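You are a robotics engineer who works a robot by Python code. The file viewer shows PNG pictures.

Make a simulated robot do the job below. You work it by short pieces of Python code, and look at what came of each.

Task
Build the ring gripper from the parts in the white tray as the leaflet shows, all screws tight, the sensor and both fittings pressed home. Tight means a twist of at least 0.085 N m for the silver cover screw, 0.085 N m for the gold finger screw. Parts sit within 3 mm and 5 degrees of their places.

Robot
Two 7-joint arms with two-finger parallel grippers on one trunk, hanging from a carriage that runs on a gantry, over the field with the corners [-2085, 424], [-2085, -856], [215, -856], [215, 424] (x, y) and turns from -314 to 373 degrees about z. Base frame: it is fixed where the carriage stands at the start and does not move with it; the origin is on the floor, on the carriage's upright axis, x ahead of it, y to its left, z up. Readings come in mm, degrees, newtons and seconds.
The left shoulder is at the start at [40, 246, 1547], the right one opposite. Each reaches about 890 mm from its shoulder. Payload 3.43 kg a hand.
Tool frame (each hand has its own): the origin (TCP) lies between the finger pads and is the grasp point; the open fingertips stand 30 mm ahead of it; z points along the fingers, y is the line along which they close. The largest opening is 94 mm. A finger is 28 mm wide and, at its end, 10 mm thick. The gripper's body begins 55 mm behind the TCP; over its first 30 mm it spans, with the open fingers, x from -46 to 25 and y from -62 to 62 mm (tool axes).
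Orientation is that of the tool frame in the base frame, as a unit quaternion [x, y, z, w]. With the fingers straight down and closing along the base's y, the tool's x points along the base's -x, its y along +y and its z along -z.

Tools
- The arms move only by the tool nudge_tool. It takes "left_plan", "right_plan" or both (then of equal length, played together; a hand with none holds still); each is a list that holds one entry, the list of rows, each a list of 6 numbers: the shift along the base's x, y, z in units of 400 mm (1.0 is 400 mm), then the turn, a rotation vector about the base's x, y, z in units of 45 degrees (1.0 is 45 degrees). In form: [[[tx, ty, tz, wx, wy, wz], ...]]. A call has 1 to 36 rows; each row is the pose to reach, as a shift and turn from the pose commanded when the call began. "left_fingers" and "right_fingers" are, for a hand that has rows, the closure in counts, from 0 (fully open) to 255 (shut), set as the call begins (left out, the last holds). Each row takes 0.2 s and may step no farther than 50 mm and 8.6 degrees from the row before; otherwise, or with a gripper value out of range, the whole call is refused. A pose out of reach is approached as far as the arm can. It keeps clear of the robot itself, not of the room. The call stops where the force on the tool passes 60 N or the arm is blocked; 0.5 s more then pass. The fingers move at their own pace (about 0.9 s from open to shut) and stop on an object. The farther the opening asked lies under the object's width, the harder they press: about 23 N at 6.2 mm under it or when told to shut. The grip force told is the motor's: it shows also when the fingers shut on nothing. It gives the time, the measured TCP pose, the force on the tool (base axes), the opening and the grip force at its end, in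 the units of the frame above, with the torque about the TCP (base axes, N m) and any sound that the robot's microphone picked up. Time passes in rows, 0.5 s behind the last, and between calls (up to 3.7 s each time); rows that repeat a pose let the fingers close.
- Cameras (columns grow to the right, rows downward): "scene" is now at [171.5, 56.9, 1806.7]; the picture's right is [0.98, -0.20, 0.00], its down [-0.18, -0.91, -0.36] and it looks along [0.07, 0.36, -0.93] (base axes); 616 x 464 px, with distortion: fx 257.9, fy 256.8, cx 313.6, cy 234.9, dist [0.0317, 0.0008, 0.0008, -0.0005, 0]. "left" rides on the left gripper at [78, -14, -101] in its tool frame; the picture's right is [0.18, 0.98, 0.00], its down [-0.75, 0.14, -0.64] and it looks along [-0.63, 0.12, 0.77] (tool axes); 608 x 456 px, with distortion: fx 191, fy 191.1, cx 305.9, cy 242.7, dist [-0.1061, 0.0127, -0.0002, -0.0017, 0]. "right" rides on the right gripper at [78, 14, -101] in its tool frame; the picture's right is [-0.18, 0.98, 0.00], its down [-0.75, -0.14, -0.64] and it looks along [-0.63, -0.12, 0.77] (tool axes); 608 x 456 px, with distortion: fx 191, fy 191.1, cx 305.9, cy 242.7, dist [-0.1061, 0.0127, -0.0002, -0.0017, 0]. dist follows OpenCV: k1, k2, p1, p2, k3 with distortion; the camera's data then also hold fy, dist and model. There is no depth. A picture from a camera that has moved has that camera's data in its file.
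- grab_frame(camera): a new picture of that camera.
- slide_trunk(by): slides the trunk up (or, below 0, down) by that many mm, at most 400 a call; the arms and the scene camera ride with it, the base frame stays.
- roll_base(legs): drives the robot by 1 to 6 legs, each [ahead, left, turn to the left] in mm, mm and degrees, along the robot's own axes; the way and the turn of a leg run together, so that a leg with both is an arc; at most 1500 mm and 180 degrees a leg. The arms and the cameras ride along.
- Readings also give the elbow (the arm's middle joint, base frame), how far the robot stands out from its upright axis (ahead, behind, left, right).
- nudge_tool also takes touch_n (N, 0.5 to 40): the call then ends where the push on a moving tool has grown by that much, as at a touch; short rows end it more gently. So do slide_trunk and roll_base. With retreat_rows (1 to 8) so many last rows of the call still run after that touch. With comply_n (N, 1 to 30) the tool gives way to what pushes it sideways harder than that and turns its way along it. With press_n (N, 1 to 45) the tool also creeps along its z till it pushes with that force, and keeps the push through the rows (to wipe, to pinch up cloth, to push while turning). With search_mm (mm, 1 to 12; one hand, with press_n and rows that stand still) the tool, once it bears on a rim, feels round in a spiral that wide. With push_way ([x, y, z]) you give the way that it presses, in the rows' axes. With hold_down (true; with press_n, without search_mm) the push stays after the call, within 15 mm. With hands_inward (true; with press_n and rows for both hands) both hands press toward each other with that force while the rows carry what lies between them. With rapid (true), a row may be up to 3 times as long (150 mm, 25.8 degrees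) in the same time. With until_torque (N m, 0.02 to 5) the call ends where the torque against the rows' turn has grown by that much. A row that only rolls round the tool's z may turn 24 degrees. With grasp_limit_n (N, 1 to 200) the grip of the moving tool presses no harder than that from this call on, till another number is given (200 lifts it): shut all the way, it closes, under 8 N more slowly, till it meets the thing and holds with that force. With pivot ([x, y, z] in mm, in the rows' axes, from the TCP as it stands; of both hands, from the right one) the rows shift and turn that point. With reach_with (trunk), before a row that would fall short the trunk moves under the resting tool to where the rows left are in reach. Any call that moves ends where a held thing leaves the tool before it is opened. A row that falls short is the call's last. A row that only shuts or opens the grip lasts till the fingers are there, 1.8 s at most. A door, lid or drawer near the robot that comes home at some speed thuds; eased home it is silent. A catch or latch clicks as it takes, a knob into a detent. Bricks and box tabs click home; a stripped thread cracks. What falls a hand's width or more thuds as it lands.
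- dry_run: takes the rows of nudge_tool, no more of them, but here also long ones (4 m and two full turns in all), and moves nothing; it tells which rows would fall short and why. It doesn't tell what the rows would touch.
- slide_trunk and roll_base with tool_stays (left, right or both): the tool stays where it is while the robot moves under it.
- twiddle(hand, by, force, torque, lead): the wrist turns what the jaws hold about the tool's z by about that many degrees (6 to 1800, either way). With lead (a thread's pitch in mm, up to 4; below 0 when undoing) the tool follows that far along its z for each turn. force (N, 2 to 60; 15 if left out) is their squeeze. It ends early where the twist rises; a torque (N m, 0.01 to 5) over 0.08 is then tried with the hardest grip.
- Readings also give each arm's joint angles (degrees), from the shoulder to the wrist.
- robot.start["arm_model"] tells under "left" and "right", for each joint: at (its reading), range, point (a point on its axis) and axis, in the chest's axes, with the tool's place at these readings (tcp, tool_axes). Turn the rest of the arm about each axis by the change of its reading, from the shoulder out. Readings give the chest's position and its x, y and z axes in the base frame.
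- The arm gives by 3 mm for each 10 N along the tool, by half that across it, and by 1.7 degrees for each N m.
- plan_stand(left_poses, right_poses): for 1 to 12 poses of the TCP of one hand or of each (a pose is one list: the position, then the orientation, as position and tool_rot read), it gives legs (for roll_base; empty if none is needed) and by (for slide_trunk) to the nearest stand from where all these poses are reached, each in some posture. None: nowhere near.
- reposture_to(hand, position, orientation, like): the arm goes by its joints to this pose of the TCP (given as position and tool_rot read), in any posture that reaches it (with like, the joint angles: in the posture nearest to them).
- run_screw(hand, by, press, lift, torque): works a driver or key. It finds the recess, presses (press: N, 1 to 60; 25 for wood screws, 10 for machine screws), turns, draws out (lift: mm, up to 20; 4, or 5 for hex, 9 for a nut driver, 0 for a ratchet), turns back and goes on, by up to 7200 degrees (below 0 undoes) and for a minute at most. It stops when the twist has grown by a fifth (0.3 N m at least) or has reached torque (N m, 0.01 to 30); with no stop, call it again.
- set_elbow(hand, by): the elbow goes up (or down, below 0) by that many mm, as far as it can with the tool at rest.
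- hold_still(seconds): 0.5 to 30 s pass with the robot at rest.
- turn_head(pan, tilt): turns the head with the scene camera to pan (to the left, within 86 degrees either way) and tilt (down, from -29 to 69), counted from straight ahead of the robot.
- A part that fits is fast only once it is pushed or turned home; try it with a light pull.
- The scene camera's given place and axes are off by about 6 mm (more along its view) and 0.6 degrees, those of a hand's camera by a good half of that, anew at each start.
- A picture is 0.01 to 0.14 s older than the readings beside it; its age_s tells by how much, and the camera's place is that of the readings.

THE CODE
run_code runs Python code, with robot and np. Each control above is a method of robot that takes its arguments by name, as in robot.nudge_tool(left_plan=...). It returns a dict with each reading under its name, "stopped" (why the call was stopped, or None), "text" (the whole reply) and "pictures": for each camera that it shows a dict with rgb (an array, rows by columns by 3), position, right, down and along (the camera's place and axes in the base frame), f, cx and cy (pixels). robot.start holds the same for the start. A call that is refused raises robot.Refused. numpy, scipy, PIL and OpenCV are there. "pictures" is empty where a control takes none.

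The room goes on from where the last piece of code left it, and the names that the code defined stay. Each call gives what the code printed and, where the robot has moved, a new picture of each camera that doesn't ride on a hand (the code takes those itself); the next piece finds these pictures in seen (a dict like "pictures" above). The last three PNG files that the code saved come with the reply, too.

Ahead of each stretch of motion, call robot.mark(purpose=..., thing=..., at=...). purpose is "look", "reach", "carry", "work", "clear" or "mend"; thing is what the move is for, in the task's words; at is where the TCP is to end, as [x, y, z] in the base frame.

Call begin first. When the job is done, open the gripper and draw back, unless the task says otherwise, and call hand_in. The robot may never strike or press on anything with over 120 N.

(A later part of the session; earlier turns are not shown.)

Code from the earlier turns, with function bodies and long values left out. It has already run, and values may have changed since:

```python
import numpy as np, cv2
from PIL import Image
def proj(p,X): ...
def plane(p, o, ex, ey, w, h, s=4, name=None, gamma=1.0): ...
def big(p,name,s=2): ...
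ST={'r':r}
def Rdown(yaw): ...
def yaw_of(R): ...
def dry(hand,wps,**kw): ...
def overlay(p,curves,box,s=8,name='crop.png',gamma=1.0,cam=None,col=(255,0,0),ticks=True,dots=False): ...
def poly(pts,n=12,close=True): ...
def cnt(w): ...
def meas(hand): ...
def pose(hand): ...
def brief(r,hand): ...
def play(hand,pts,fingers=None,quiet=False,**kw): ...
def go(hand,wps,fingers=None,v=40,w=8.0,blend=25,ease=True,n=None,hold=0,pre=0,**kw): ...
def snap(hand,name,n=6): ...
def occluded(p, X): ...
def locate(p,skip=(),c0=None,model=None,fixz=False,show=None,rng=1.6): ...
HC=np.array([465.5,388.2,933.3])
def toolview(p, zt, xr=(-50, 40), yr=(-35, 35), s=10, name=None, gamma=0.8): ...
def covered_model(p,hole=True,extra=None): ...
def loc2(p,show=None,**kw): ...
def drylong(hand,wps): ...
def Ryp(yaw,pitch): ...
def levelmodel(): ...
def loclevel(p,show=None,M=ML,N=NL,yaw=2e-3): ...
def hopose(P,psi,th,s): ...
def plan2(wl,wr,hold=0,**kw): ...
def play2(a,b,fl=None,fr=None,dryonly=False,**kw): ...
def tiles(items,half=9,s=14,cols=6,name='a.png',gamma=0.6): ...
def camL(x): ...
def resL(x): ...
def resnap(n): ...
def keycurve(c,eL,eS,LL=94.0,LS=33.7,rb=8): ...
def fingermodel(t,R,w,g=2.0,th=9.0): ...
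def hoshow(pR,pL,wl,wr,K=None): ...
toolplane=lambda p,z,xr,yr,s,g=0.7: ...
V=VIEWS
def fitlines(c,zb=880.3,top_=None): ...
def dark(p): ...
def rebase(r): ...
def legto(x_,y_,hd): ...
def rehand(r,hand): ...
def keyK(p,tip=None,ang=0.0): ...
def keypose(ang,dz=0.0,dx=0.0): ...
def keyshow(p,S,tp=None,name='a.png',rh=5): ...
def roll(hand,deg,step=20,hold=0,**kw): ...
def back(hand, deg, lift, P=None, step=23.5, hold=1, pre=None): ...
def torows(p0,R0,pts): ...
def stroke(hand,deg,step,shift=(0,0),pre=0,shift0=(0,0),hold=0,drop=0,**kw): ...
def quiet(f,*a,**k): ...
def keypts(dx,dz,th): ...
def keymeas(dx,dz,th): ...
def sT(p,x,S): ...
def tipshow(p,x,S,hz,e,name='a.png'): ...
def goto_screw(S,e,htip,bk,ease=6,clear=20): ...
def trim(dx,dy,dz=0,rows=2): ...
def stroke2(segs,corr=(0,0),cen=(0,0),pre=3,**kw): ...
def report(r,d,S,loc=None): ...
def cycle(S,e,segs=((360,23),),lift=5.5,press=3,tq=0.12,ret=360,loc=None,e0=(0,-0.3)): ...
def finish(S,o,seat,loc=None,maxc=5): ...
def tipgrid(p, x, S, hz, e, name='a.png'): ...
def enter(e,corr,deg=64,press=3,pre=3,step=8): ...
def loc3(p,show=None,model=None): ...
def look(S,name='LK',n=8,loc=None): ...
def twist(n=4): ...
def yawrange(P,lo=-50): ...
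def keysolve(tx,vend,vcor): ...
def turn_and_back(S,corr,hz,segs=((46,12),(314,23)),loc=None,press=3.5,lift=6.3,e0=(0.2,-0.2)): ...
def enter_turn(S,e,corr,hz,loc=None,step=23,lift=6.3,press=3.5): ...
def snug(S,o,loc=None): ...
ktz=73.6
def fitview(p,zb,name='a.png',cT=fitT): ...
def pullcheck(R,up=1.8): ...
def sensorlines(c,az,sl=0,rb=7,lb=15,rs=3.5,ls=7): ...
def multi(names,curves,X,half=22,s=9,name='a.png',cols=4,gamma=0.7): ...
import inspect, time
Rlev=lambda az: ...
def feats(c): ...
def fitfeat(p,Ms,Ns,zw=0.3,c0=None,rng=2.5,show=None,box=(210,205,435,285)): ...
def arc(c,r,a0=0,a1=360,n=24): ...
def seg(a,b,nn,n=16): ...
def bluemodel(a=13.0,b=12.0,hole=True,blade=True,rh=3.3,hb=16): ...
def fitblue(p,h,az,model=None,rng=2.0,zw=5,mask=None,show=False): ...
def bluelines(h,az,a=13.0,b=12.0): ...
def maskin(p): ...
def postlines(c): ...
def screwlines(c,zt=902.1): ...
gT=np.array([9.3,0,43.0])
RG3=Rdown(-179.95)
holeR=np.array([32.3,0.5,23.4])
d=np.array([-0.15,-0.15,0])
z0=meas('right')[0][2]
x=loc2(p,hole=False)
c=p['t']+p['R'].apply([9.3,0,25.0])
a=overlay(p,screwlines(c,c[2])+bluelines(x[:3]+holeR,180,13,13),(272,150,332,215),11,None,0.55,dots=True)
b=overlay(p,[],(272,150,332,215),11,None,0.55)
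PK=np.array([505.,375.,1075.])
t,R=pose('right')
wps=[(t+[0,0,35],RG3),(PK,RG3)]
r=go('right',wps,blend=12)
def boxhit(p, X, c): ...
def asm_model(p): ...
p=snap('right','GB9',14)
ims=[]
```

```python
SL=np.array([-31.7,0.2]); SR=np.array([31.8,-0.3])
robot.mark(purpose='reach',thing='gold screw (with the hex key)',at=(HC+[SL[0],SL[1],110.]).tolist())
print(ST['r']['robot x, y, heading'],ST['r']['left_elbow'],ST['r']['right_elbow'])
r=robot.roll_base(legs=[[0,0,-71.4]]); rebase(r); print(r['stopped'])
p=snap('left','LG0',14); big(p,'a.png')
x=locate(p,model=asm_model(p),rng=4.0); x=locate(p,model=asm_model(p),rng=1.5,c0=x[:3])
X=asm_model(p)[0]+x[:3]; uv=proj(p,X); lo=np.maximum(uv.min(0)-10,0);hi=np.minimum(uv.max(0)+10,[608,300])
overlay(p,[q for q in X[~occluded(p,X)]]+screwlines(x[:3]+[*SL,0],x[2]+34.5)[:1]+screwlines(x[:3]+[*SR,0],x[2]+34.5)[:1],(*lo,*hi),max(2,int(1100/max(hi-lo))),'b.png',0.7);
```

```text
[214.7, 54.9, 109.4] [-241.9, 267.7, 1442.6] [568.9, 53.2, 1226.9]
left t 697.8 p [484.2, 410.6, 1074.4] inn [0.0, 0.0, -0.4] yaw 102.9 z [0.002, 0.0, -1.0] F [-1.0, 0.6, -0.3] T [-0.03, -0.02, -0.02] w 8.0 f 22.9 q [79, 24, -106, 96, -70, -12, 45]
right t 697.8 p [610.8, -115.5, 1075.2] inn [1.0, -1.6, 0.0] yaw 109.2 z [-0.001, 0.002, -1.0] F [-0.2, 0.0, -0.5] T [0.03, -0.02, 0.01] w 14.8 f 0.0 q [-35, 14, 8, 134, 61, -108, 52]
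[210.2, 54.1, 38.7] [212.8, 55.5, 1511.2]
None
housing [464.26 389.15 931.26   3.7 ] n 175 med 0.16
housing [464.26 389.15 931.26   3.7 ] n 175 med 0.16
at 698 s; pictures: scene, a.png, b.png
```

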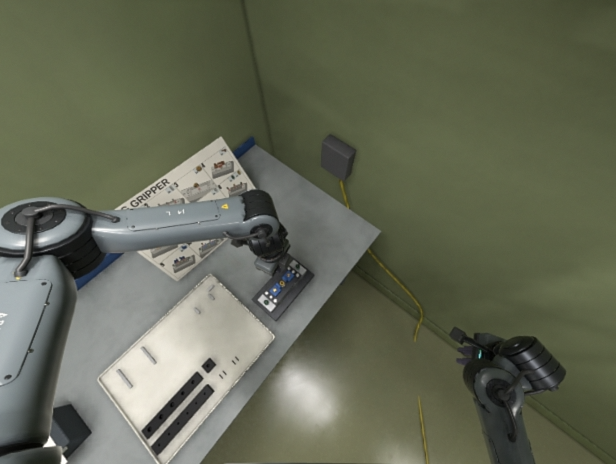

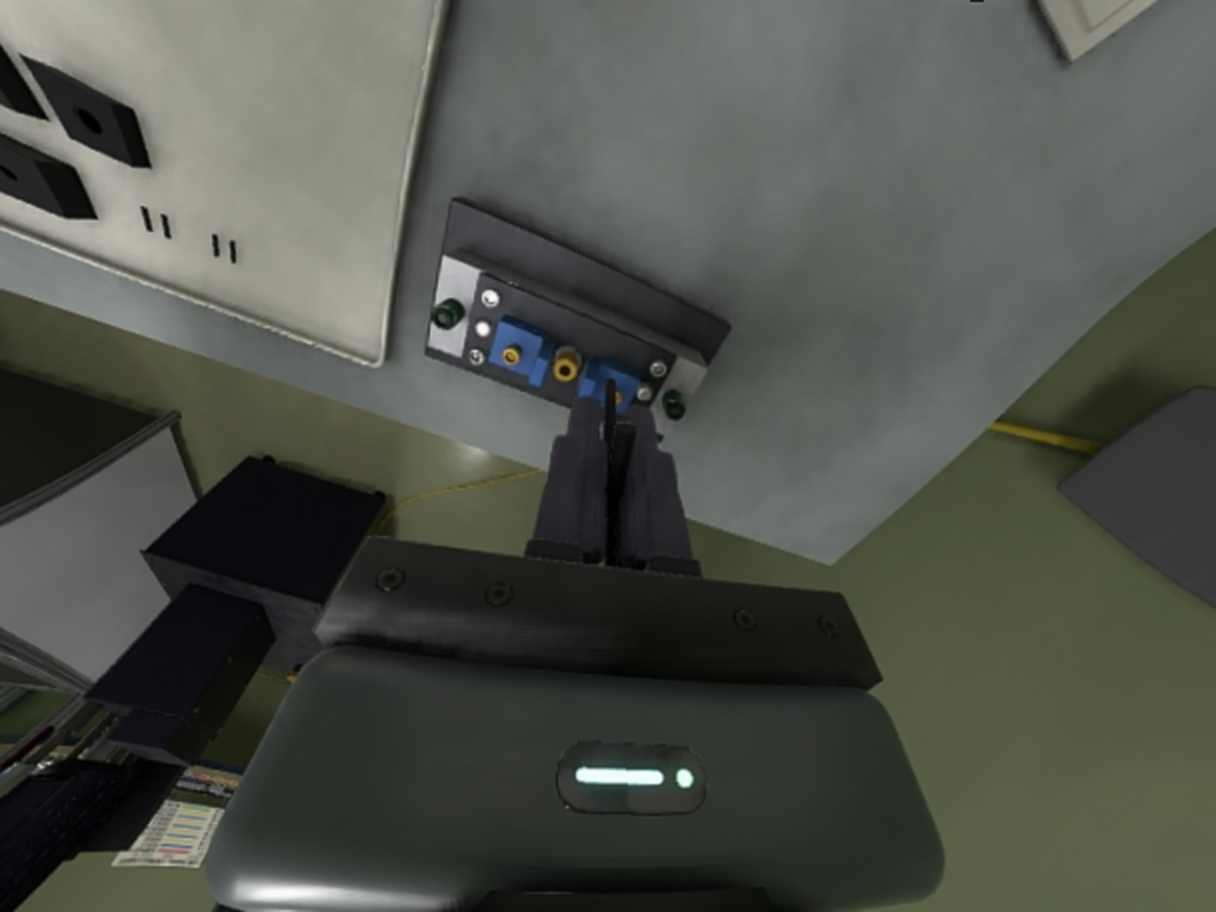

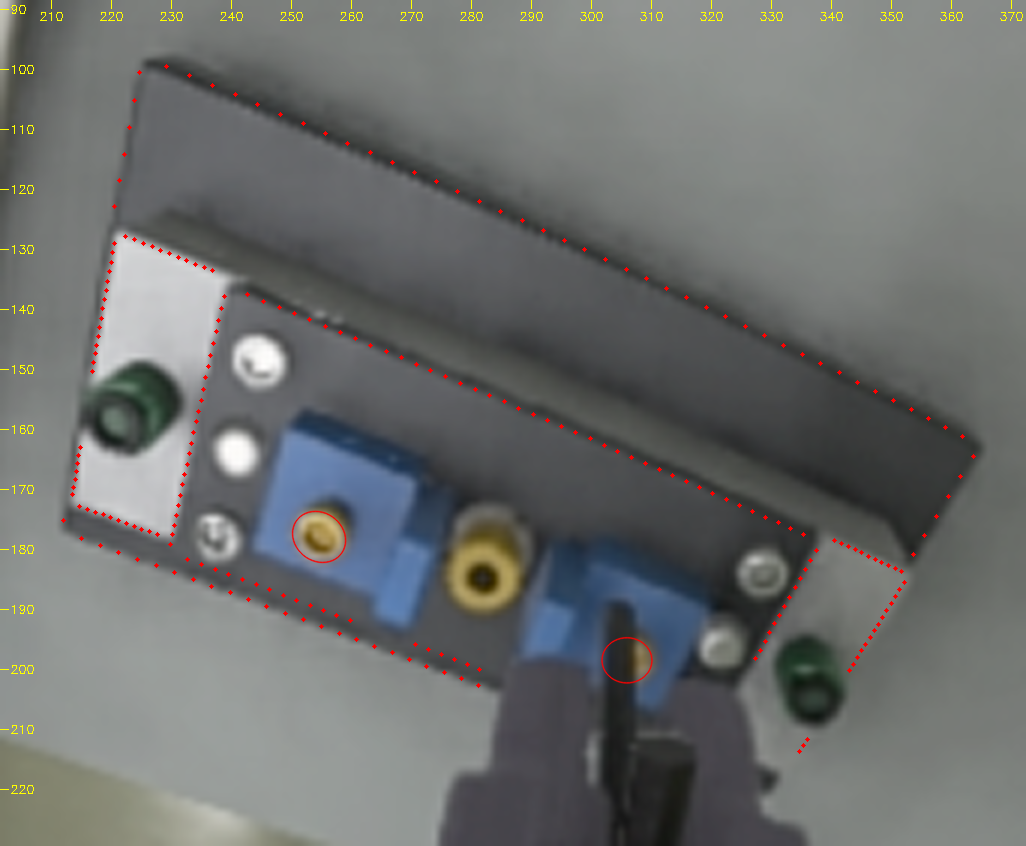

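```python
look.x=np.r_[x[:2],933.0,0]; S=SR; e=np.array([0.9,0.0]); hz=34.5
t,R=pose('left'); y0=yaw_of(R)
P=look.x[:3]+[S[0],S[1],hz+2+ktz]; bk=yawrange(P); print('bk',bk,'ktz',ktz)
bk-=5
Rend=Rdown(y0+bk); P=look.x[:3]+[S[0],S[1],hz+2.0]-Rend.apply([e[0],e[1],ktz])
robot.mark(purpose='reach',thing='gold screw (with the hex key)',at=P.tolist())
pts=[(t+(np.r_[P[:2],t[2]-14]-t)*f,Rdown(y0+a)) for f,a in ((0.35,5),(0.8,13))]+[(P+[0,0,9],Rdown(y0+21)),(P,Rdown(y0+29))]
m=int(np.ceil((bk-29)/23.5)); w=np.ones(m+1); w[0]=0.5; w[-1]=0.5
pts+=[(P,Rdown(y0+29+v)) for v in np.cumsum(w)/w.sum()*(bk-29)]
r=play('left',pts+[pts[-1]])
p,x,a,h_=look(S,'LKh',14,asm_model); look.x=x; print(x); tipgrid(p,x,S,hz,e)
```

```text
bk 138.1 ktz 73.6
left t 700.1 p [496.8, 389.0, 1043.3] inn [0.4, -0.8, 0.3] yaw -124.0 z [-0.001, -0.0, -1.0] F [0.1, 0.5, -0.4] T [-0.01, -0.03, 0.01] w 8.0 f 22.9 q [66, 21, -94, 89, -76, -22, 173]
   >> None ["left joints allow a turn about the tool's z of: [360.0, 0.0]"]
   (by the readings: tip height 36.5)
[464.83 388.26 933.73   0.58]
axis in tool [ 0.97 -0.46] tip guess [0.9 0. ] tip height 35.97
at 700 s; pictures: scene, a.png
```

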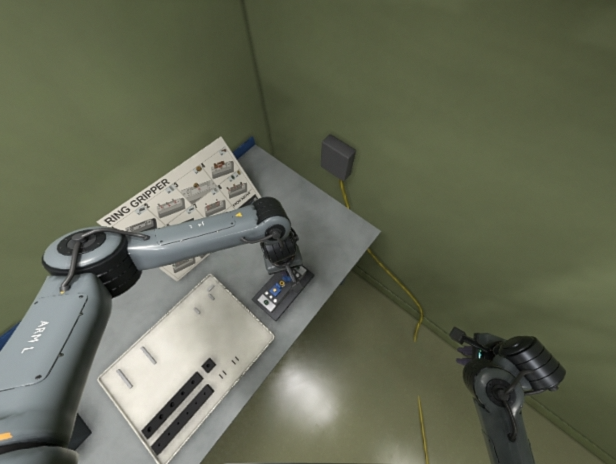

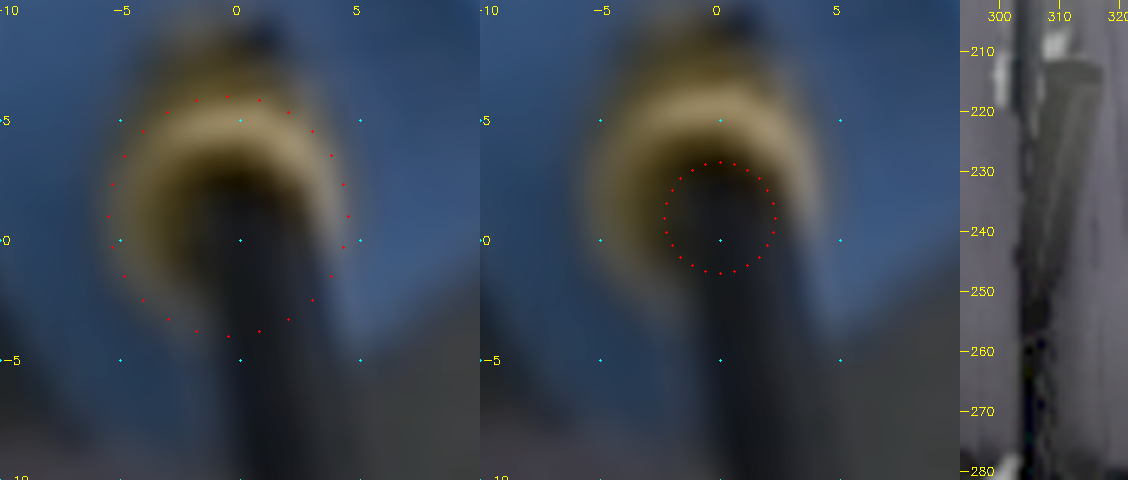

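```python
q=V['LG0']; ims=[]
for qq in (q,p):
    im=toolview(qq,qq['t'][2]-ktz,(-10,10),(-10,10),24,None,0.6)
    for c_,col in (((0.9,0.4),(255,0,0)),):
        cc=(int((c_[1]+10)*24),int((10-c_[0])*24))
        for k in range(24): cv2.circle(im,(int(cc[0]+2.3*24*np.cos(k*np.pi/12)),int(cc[1]+2.3*24*np.sin(k*np.pi/12))),1,col,-1)
    ims.append(im)
Image.fromarray(np.hstack(ims)).save('a.png')
```

```text
at 700 s; pictures: a.png
```

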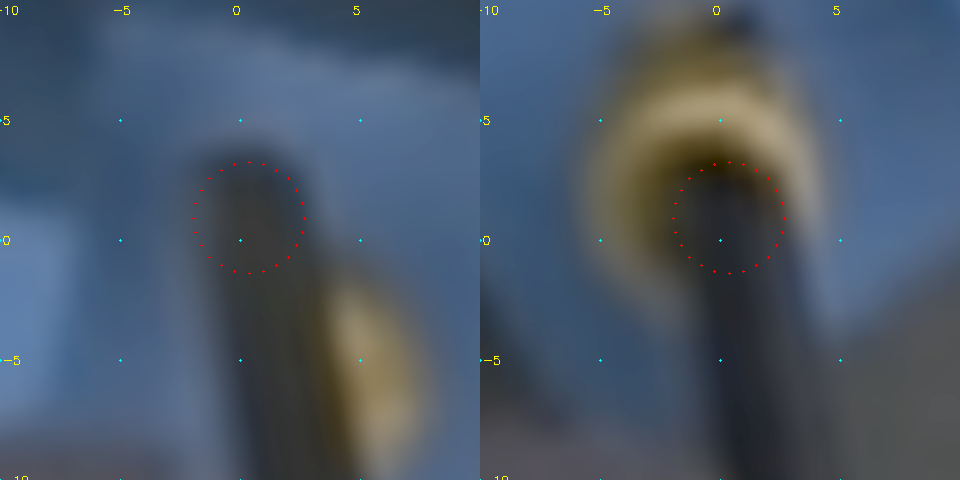

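```python
robot.mark(purpose='work',thing='gold screw',at=(HC+[S[0],S[1],26+ktz]).tolist())
e=np.array([1.3,0.35]); corr=np.array([0.85,-0.4])-e
o=enter_turn(S,e,corr,33.7,loc=asm_model)
```

```text
(by the readings: tip height 31.2)
t 702.3 turned 48 stop None F [0.8, -0.7, 0.7] T [-0.01, 0.03, 0.02] w 8.0 j7 126.0 | axis [2.15 0.95] tip height 30.21 []
   (by the readings: tip height 29.4)
t 706.2 turned 360 stop None F [-0.1, 0.8, 2.8] T [-0.03, 0.0, 0.0] w 8.0 j7 -161.0 | axis [ 0.15 -0.27] tip height 28.52 []
   (by the readings: tip height 35.0)
axis in tool [ 0.35 -0.49] tip guess [ 0.15 -0.27] tip height 34.73
at 711 s; pictures: scene, a.png
```

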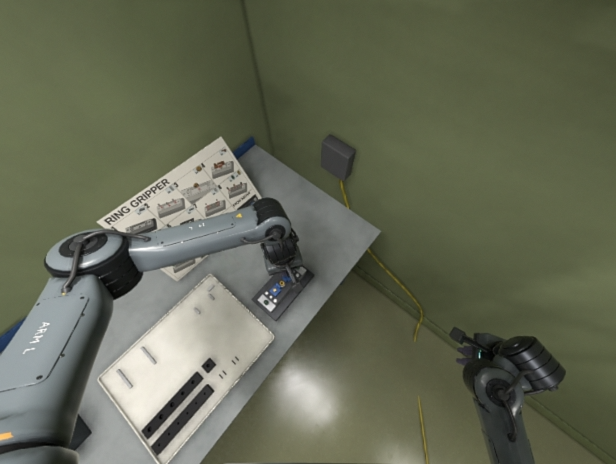

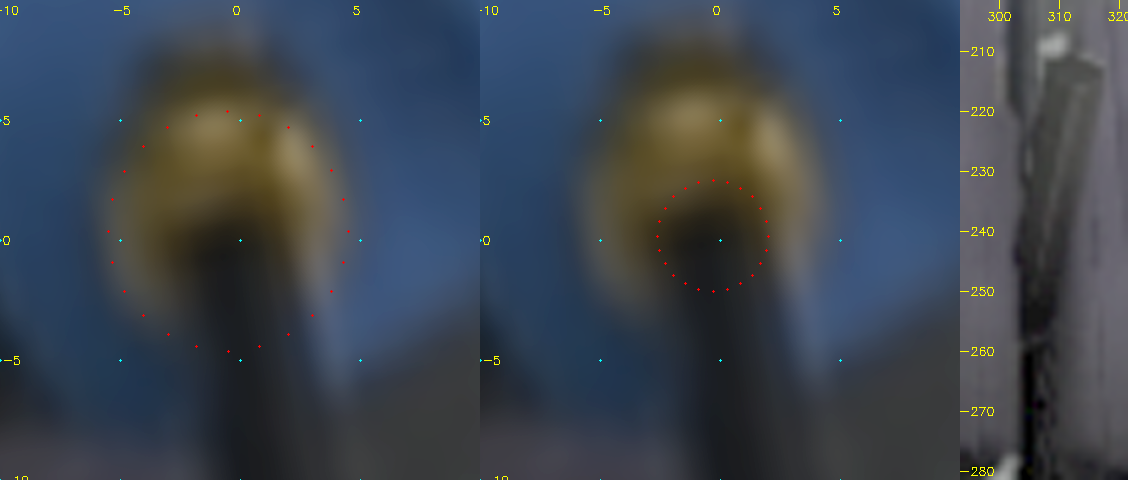

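```python
o=turn_and_back(S,np.array([0.55,-0.1]),31.0,loc=asm_model)
```

```text
(by the readings: tip height 29.6)
t 715.7 turned 360 stop None F [0.0, -1.7, 2.3] T [0.0, 0.0, 0.01] w 8.0 j7 -160.7 | axis [-0.74 -0.38] tip height 29.83 []
axis in tool [-0.74 -0.38] tip guess [-0.74 -0.38] tip height 29.83
at 716 s; pictures: scene, a.png
```

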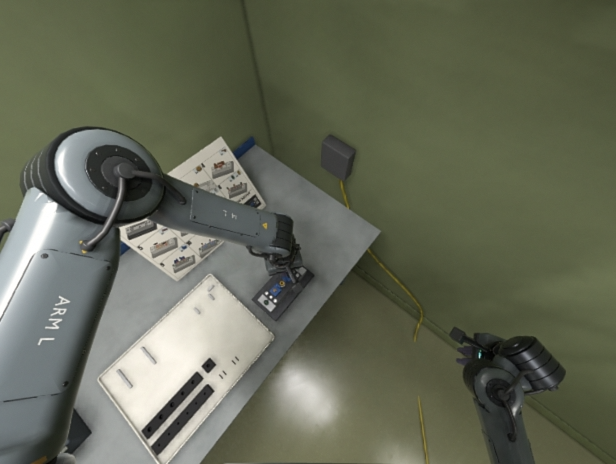

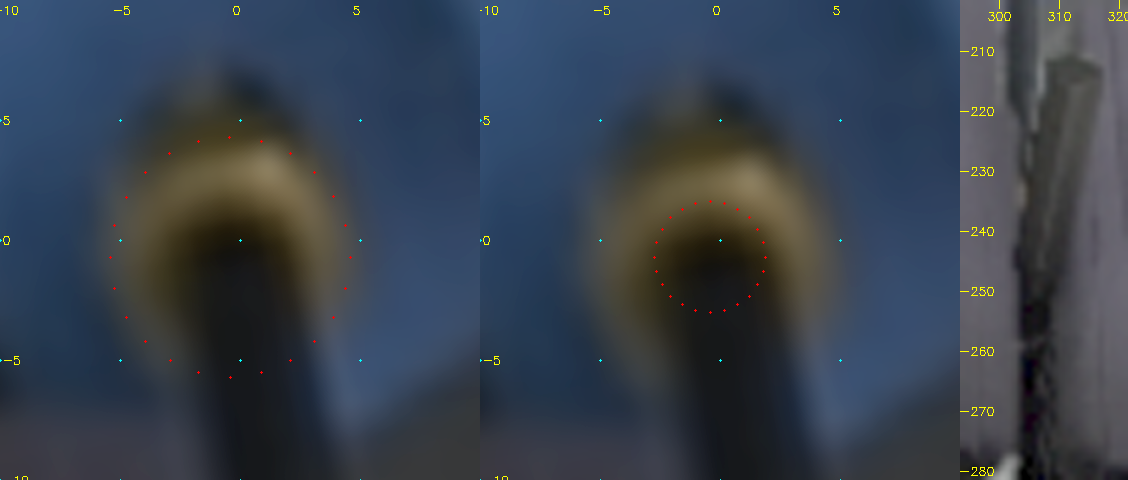

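```python
e=o[2].copy(); brief(ST['r'],'left')
r=back('left',360,4.8); p,x,a,h_=look(S,'LKh',14,asm_model); look.x=x; print(x); tipgrid(p,x,S,31.6,e); brief(r,'left')
```

```text
left t 715.7 p [496.8, 387.6, 1035.9] inn [-0.1, -0.3, -6.6] yaw -124.2 z [-0.0, -0.001, -1.0] F [0.0, -1.7, 2.3] T [0.0, 0.0, 0.01] w 8.0 f 22.8 q [100, 0, -148, 96, -32, 5, -161]
   >> None ["left joints allow a turn about the tool's z of: [10.0, -360.0]"]
   (by the readings: tip height 33.6)
[465.35 387.34 933.53  -2.61]
axis in tool [ 0.4  -0.62] tip guess [-0.74 -0.38] tip height 33.46
left t 720.2 p [496.9, 387.7, 1040.6] inn [0.3, 0.4, -0.2] yaw -124.2 z [-0.0, 0.0, -1.0] F [-0.1, -0.3, -0.8] T [-0.03, 0.02, -0.03] w 8.0 f 23.3 q [65, 22, -92, 88, -77, -23, 172]
   >> None ["left joints allow a turn about the tool's z of: [360.0, 0.0]"]
at 720 s; pictures: scene, a.png
```

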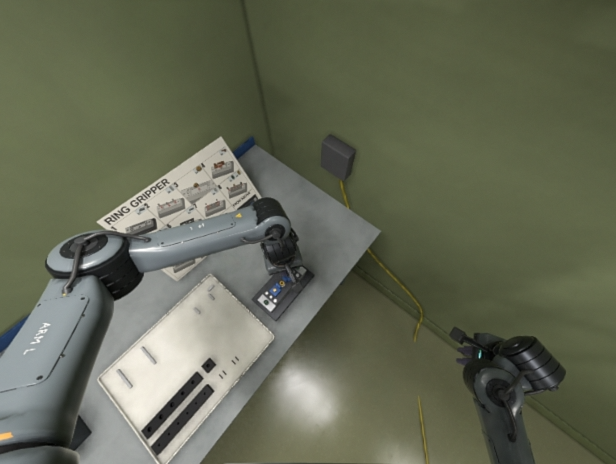

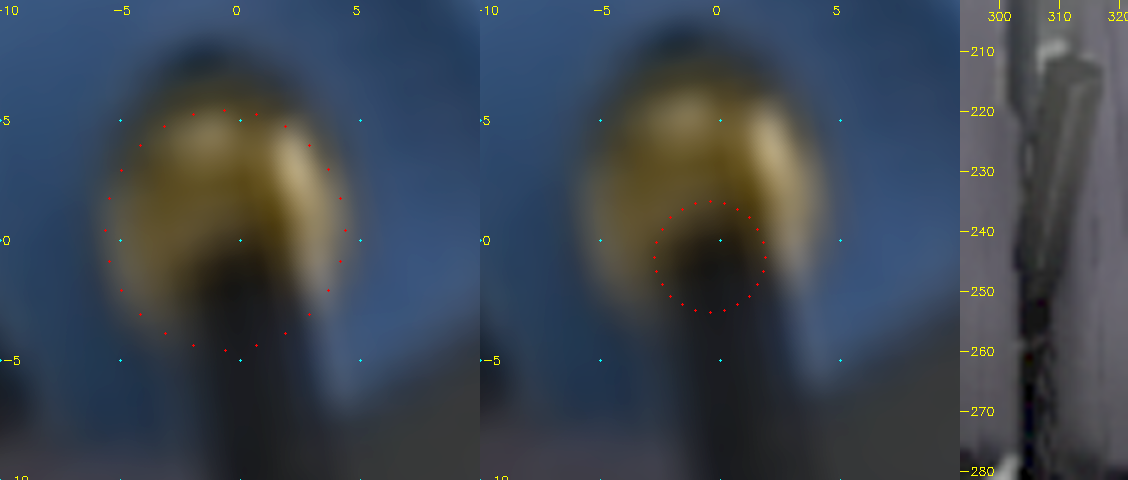

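```python
e=np.array([-1.15,-0.05]); trim(1.4,-0.5,0.8,rows=1)
p,x,a,h_=look(S,'LKh',14,asm_model); tipgrid(p,x,S,31.6,e,'b.png'); corr=a-e; print('corr',corr)
assert np.linalg.norm(corr)<1.1
o=enter_turn(S,e,corr,30.8,loc=asm_model)
```

```text
(by the readings: tip height 34.0)
axis in tool [-1.62  0.17] tip guess [-1.15 -0.05] tip height 33.68
corr [-0.47  0.22]
   (by the readings: tip height 30.1)
t 723.1 turned 48 stop None F [0.0, 1.4, 3.0] T [0.0, 0.01, 0.0] w 8.0 j7 125.6 | axis [-0.33  0.2 ] tip height 30.05 []
axis in tool [-0.33  0.2 ] tip guess [-0.33  0.2 ] tip height 30.05
at 723 s; pictures: scene, b.png, a.png
```

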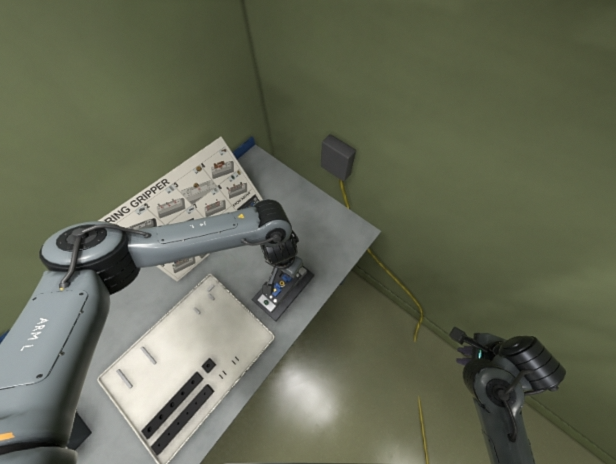

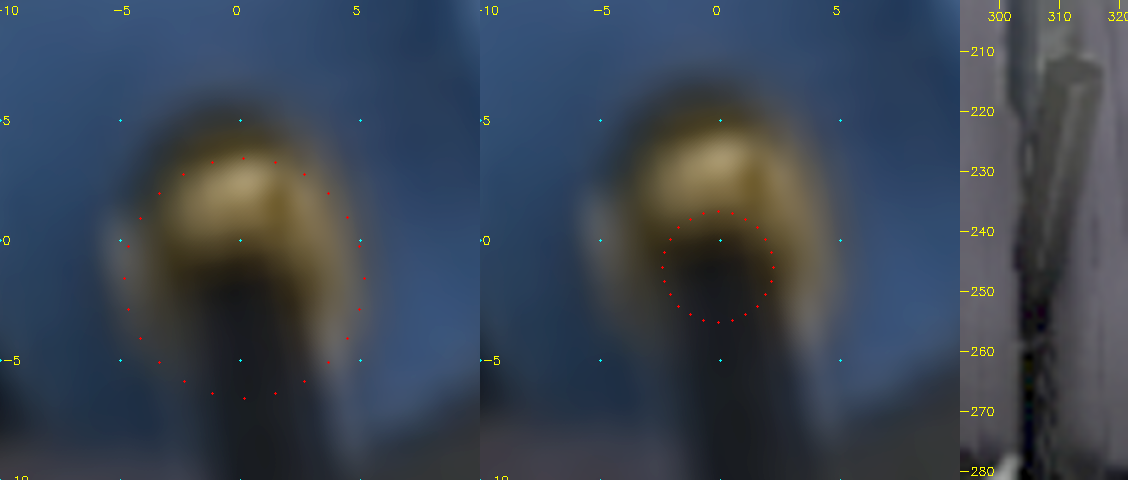

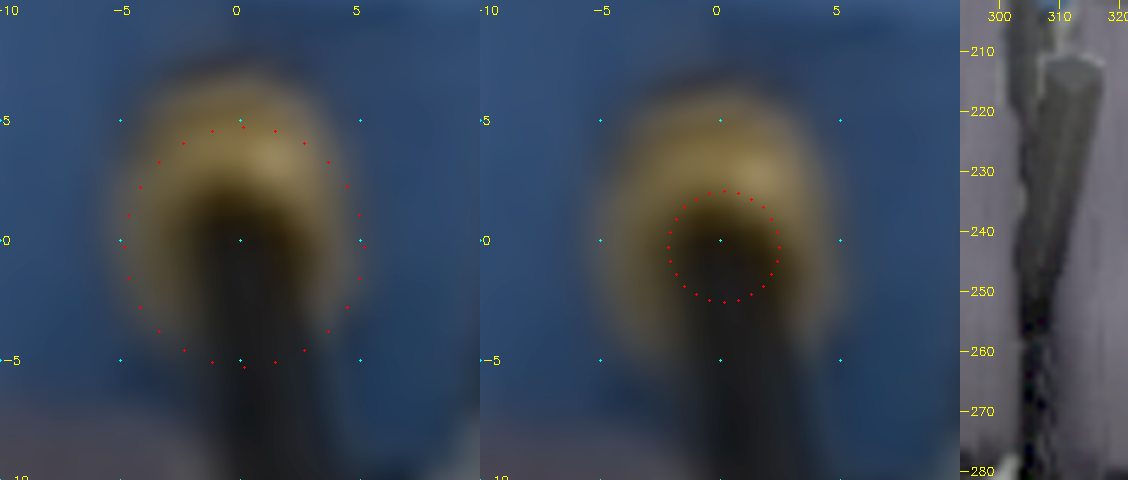

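```python
r,d2=stroke2(((312,23),),pre=0,cen=(-0.8,0.2),press_n=3.5,until_torque=0.10); o=report(r,48+d2,S,asm_model); tipgrid(o[0],o[1],S,31.3,o[2])
```

```text
(by the readings: tip height 29.3)
t 727.1 turned 360 stop None F [-0.7, -0.7, 2.3] T [-0.08, -0.01, 0.0] w 8.0 j7 -160.5 | axis [ 0.15 -0.58] tip height 28.84 []
axis in tool [ 0.15 -0.58] tip guess [ 0.15 -0.58] tip height 28.84
at 727 s; pictures: scene, a.png
```

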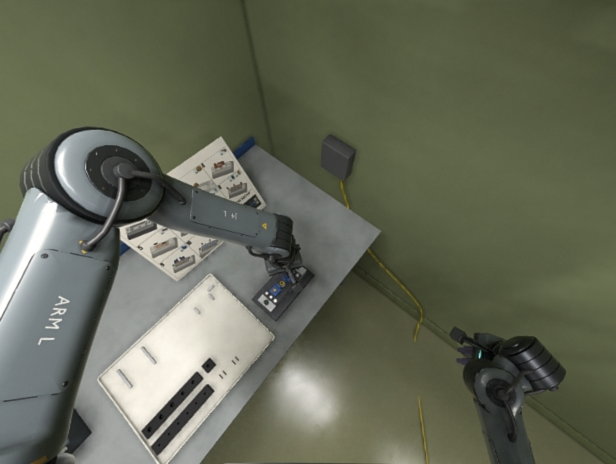

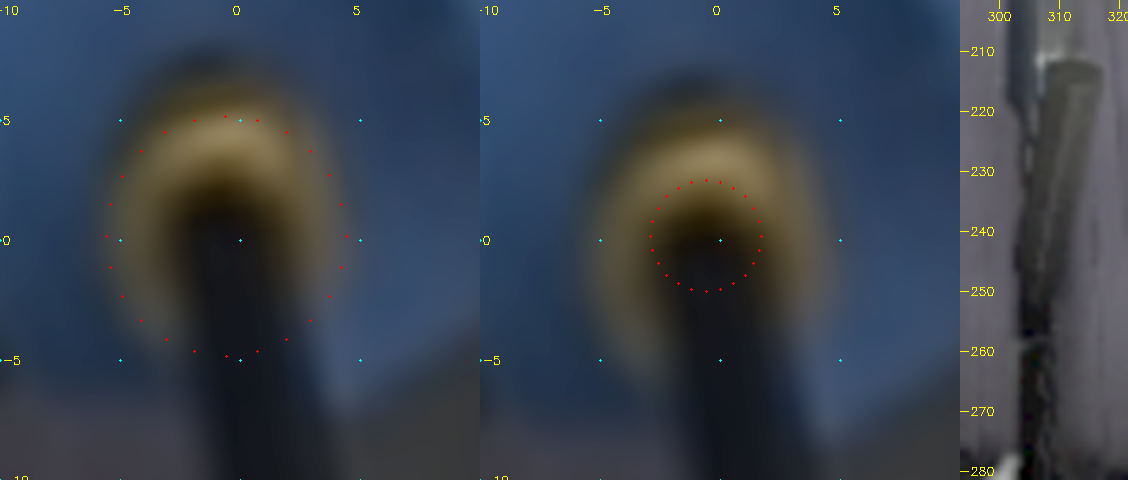

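```python
V['R3e']=V['LKe']; e=o[2].copy()
t,R=pose('left'); Rv=Rdown(yaw_of(R)); y0=yaw_of(R); q=t+[0,0,5.2]
def rollpts(q,y0,deg,step=23.5):
    n=int(np.ceil(abs(deg)/step)); w=np.ones(n+1); w[0]=w[-1]=0.5
    return [(q,Rdown(y0+a)) for a in np.cumsum(w)/w.sum()*deg]
r=play('left',[(q,Rv),(q,Rv)]+rollpts(q,y0,180),quiet=True)
p1,x1,a1,h1=look(S,'R3m',20,asm_model)
r=play('left',rollpts(q,y0+180,180)+[(q,Rv)],quiet=True)
p,x,a,h_=look(S,'R3h',20,asm_model); look.x=x; print(x1,x,h1,h_); tipgrid(p,x,S,31.3,e)
ims=[]
for qq,xx in ((p1,x1),(p,x),(V['R3e'],o[1])):
    im=plane(qq,xx[:3]+[S[0]-16,S[1]+16,31.4],[1,0,0],[0,-1,0],32,32,13,None,0.7).copy()
    for k in range(24): cv2.circle(im,(int(208+65*np.cos(k*np.pi/12)),int(208+65*np.sin(k*np.pi/12))),1,(255,0,0),-1)
    cam=qq['position']-xx[:3]-[S[0],S[1],0]
    for cz,rr,col in ((25.4,5,(0,255,0)),):
        f=(cam[2]-31.4)/(cam[2]-cz)
        for k in range(24):
            w_=cam[:2]+(rr*np.array([np.cos(k*np.pi/12),np.sin(k*np.pi/12)])-cam[:2])*f; cv2.circle(im,(int(208+13*w_[0]),int(208-13*w_[1])),1,col,-1)
    f=(cam[2]-31.4)/(cam[2]-23.4)
    for w0 in poly([(13,13),(13,-13),(-13,-13),(-13,13)],10):
        w_=cam[:2]+(w0-cam[:2])*f; cv2.circle(im,(int(208+13*w_[0]),int(208-13*w_[1])),1,(255,255,0),-1)
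    ims.append(im)
Image.fromarray(np.hstack(ims)).save('b.png')
```

```text
(by the readings: tip height 34.2)
   (by the readings: tip height 32.5)
[465.85 388.67 933.75  -0.69] [465.39 387.73 934.3   -2.56] 33.59603959396077 32.076448901777326
axis in tool [-0.   -1.03] tip guess [ 0.15 -0.58] tip height 32.08
at 732 s; pictures: scene, a.png, b.png
```

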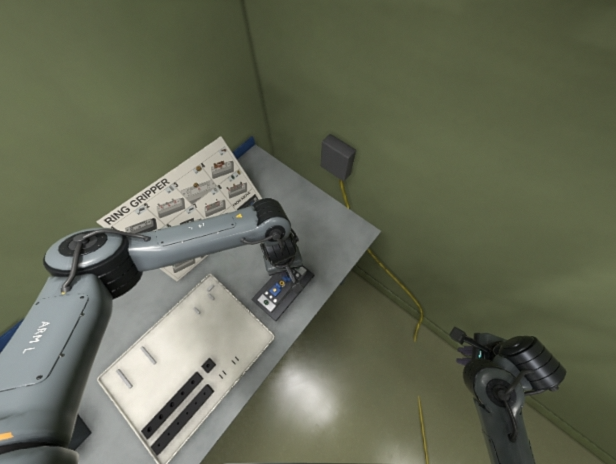

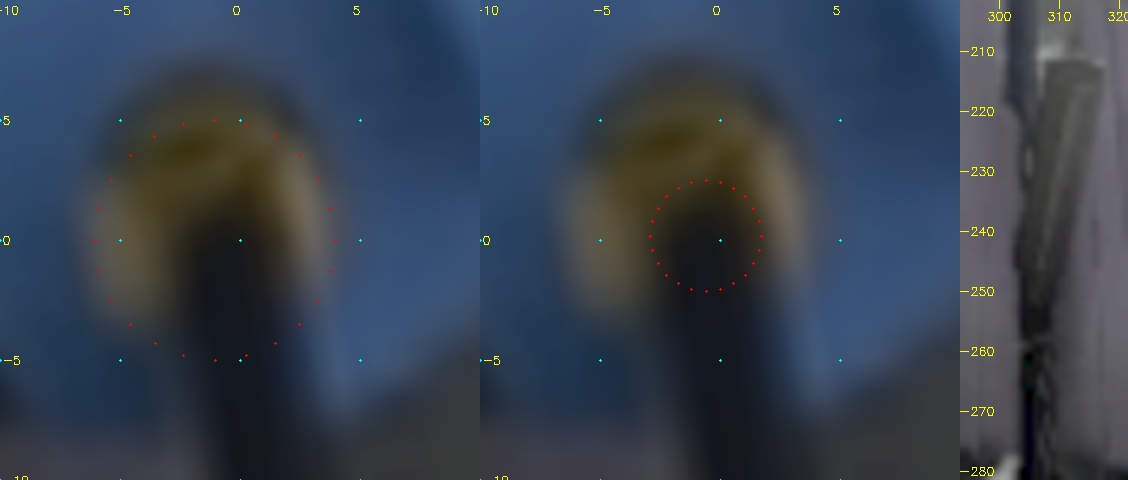

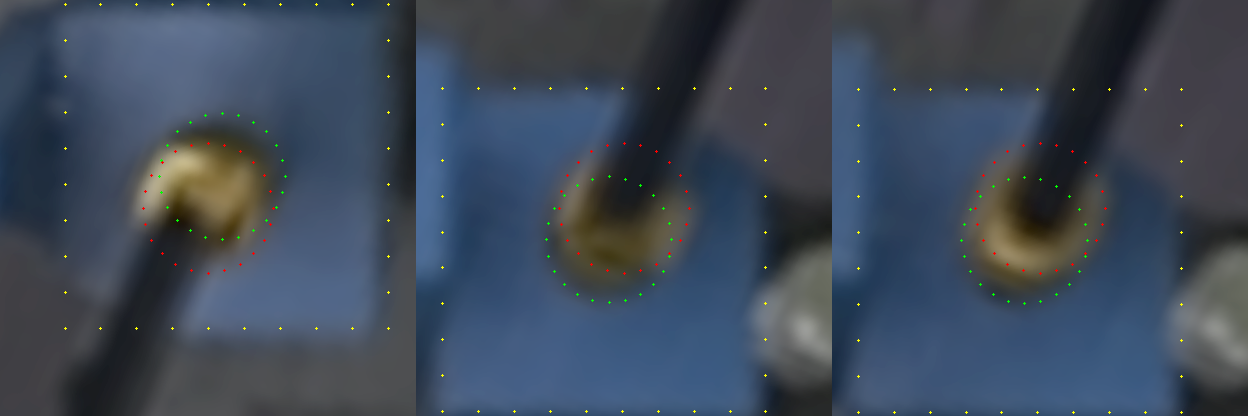

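```python
e=np.array([-0.4,-0.25]); corr=np.array([0.3,-0.95])
r,d=enter(e,corr,deg=48,press=5,pre=4); o=report(r,d,S,asm_model); V['R4a']=V['LKe']; tipgrid(o[0],o[1],S,31.3,o[2])
```

```text
(by the readings: tip height 30.7)
t 734.6 turned 48 stop None F [0.1, 0.9, 5.3] T [-0.02, 0.05, 0.0] w 8.0 j7 126.0 | axis [0.84 0.67] tip height 30.03 []
axis in tool [0.84 0.67] tip guess [0.84 0.67] tip height 30.03
at 735 s; pictures: scene, a.png
```

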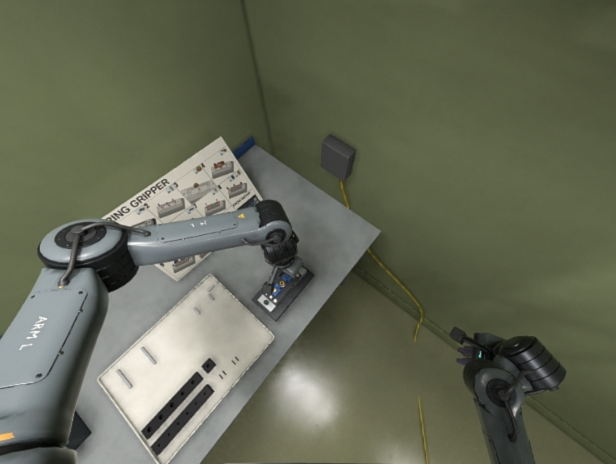

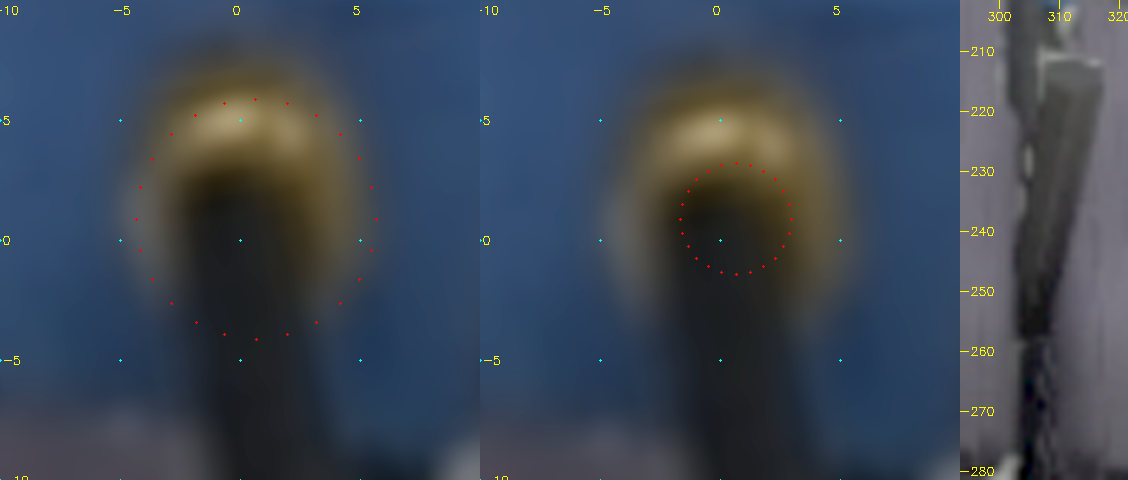

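```python
r,d=enter(np.array([0.3,-0.3]),np.array([0.5,0.7]),deg=72,press=4,pre=1,step=6); o=report(r,48+d,S,asm_model); V['R4b']=V['LKe']; tipgrid(o[0],o[1],S,31.3,o[2])
```

```text
(by the readings: tip height 28.8)
t 737.7 turned 120 stop None F [-0.5, -0.1, 1.7] T [0.05, 0.02, 0.03] w 8.0 j7 57.7 | axis [ 0.62 -0.25] tip height 28.67 []
axis in tool [ 0.62 -0.25] tip guess [ 0.62 -0.25] tip height 28.67
at 738 s; pictures: scene, a.png
```

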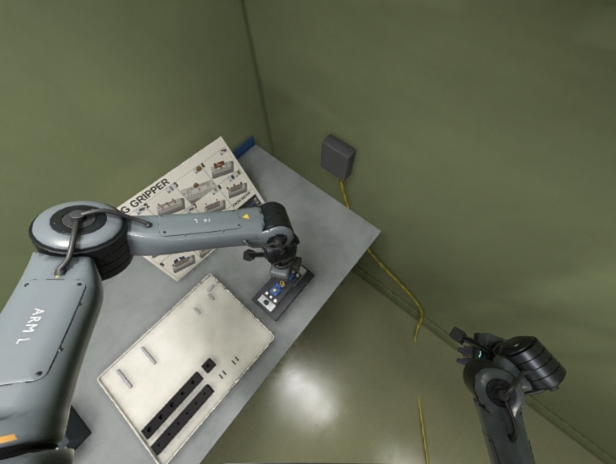

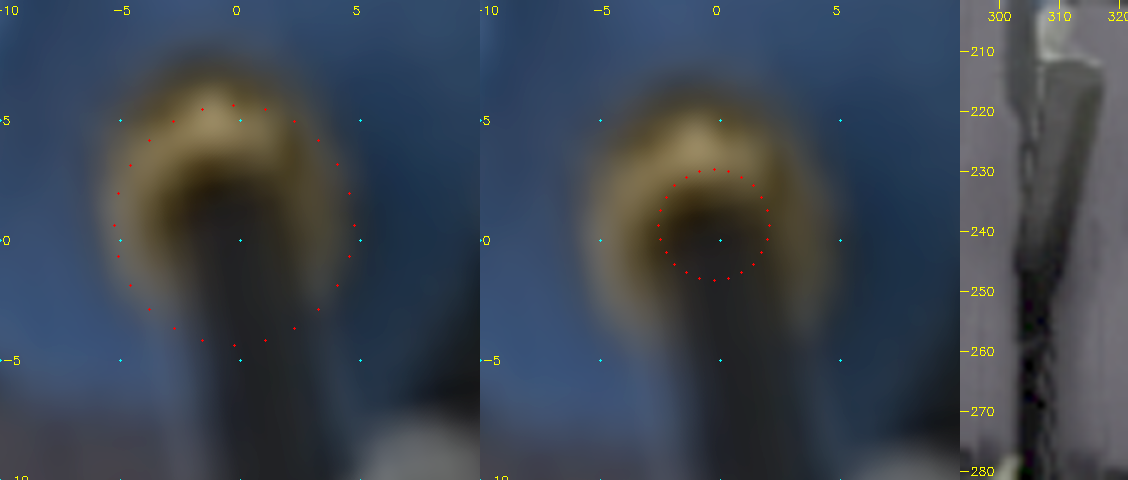

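```python
r,d2=stroke2(((240,14),),pre=0,press_n=4,until_torque=0.10); o=report(r,120+d2,S,asm_model); V['R4e']=V['LKe']; tipgrid(o[0],o[1],S,30.8,o[2])
```

```text
(by the readings: tip height 25.0)
t 742.1 turned 360 stop None F [0.1, -1.2, 5.2] T [-0.04, 0.04, 0.02] w 8.0 j7 -161.2 | axis [-0.39  0.68] tip height 24.73 []
axis in tool [-0.39  0.68] tip guess [-0.39  0.68] tip height 24.73
at 742 s; pictures: scene, a.png
```

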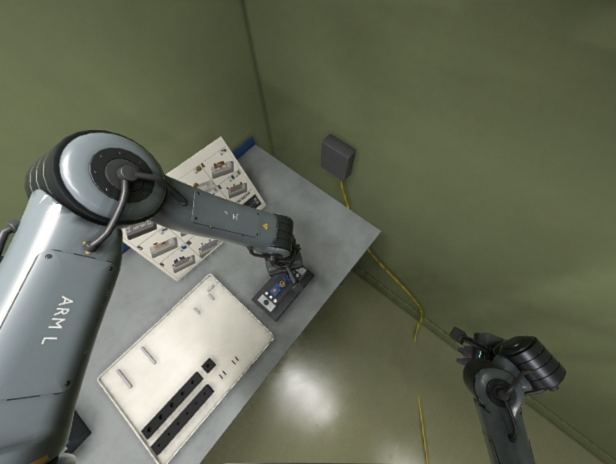

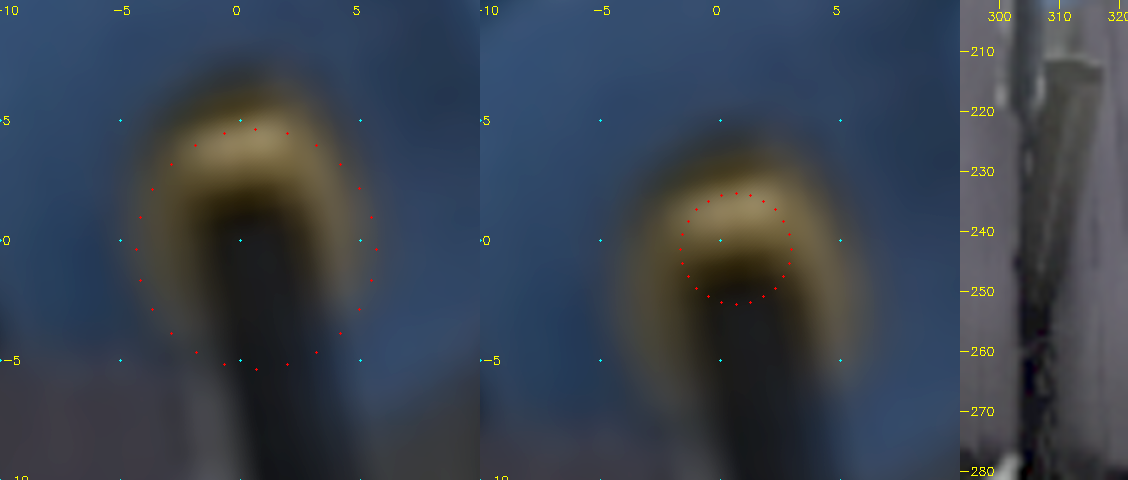

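```python
ims=[overlay(V[n],[],(296,204,324,262),9,None,0.45) for n in ['LG0','R3e','R4a','R4b','R4e']]
for im in ims: cv2.line(im,(0,int((211.5-204+.5)*9)),(im.shape[1],int((211.5-204+.5)*9)),(255,0,0),1)
Image.fromarray(np.hstack(ims)).save('a.png')
```

```text
at 742 s; pictures: a.png
```

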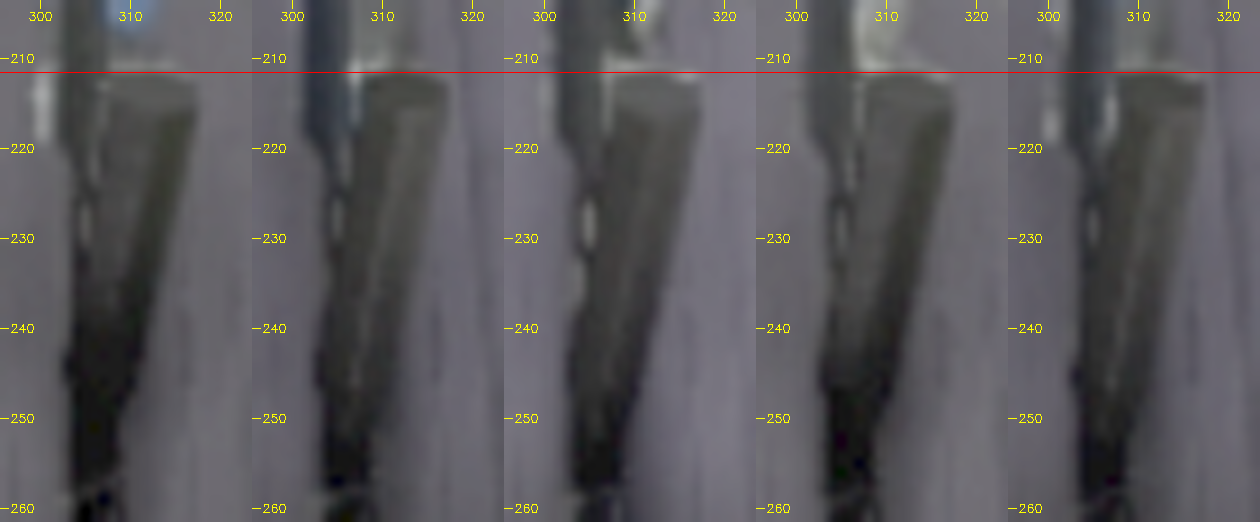

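```python
e=o[2].copy()
r=back('left',360,9.2); p,x,a,h_=look(S,'R4h',16,asm_model); look.x=x; print(x); tipgrid(p,x,S,30.2,e); brief(r,'left')
```

```text
(by the readings: tip height 31.8)
[466.01 387.67 934.33  -1.73]
axis in tool [ 0.34 -0.99] tip guess [-0.39  0.68] tip height 31.24
left t 746.2 p [497.3, 388.1, 1039.2] inn [-0.0, 1.4, -0.9] yaw -124.2 z [-0.002, 0.001, -1.0] F [0.4, -0.9, 0.0] T [-0.01, -0.01, -0.01] w 8.0 f 23.5 q [66, 21, -95, 88, -76, -22, 172]
   >> None ["left joints allow a turn about the tool's z of: [360.0, 0.0]"]
at 746 s; pictures: scene, a.png
```

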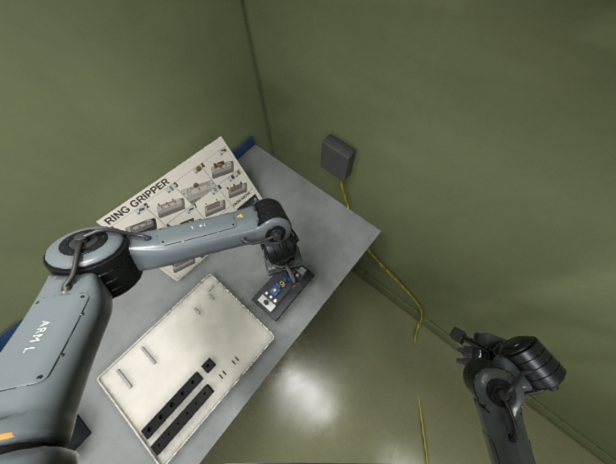

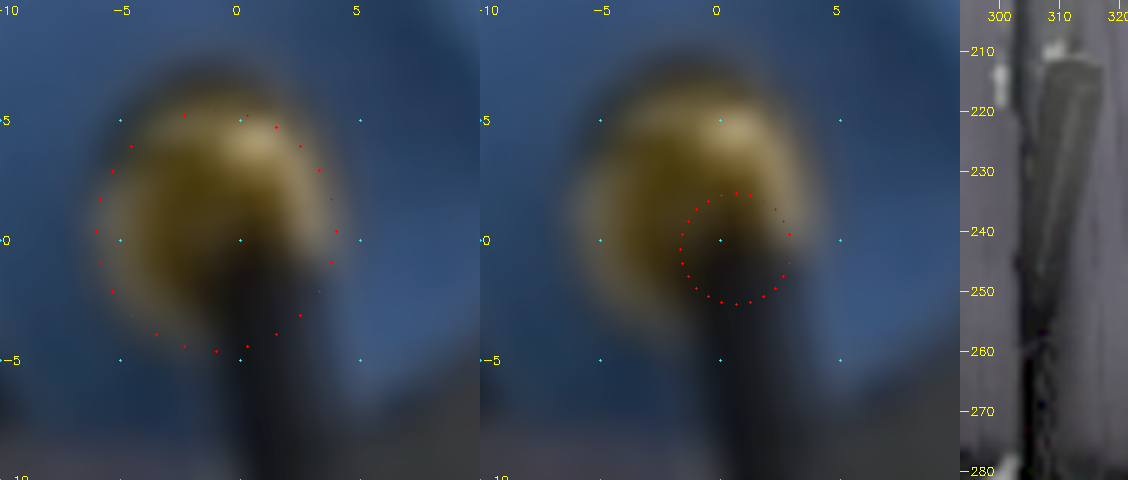

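```python
e=np.array([-1.9,0.95]); trim(1.9,-1.7,-0.2,rows=2)
p,x,a,h_=look(S,'R4i',16,asm_model); tipgrid(p,x,S,30.2,e)
```

```text
(by the readings: tip height 32.0)
axis in tool [-1.89  1.09] tip guess [-1.9   0.95] tip height 31.63
at 747 s; pictures: scene, a.png
```

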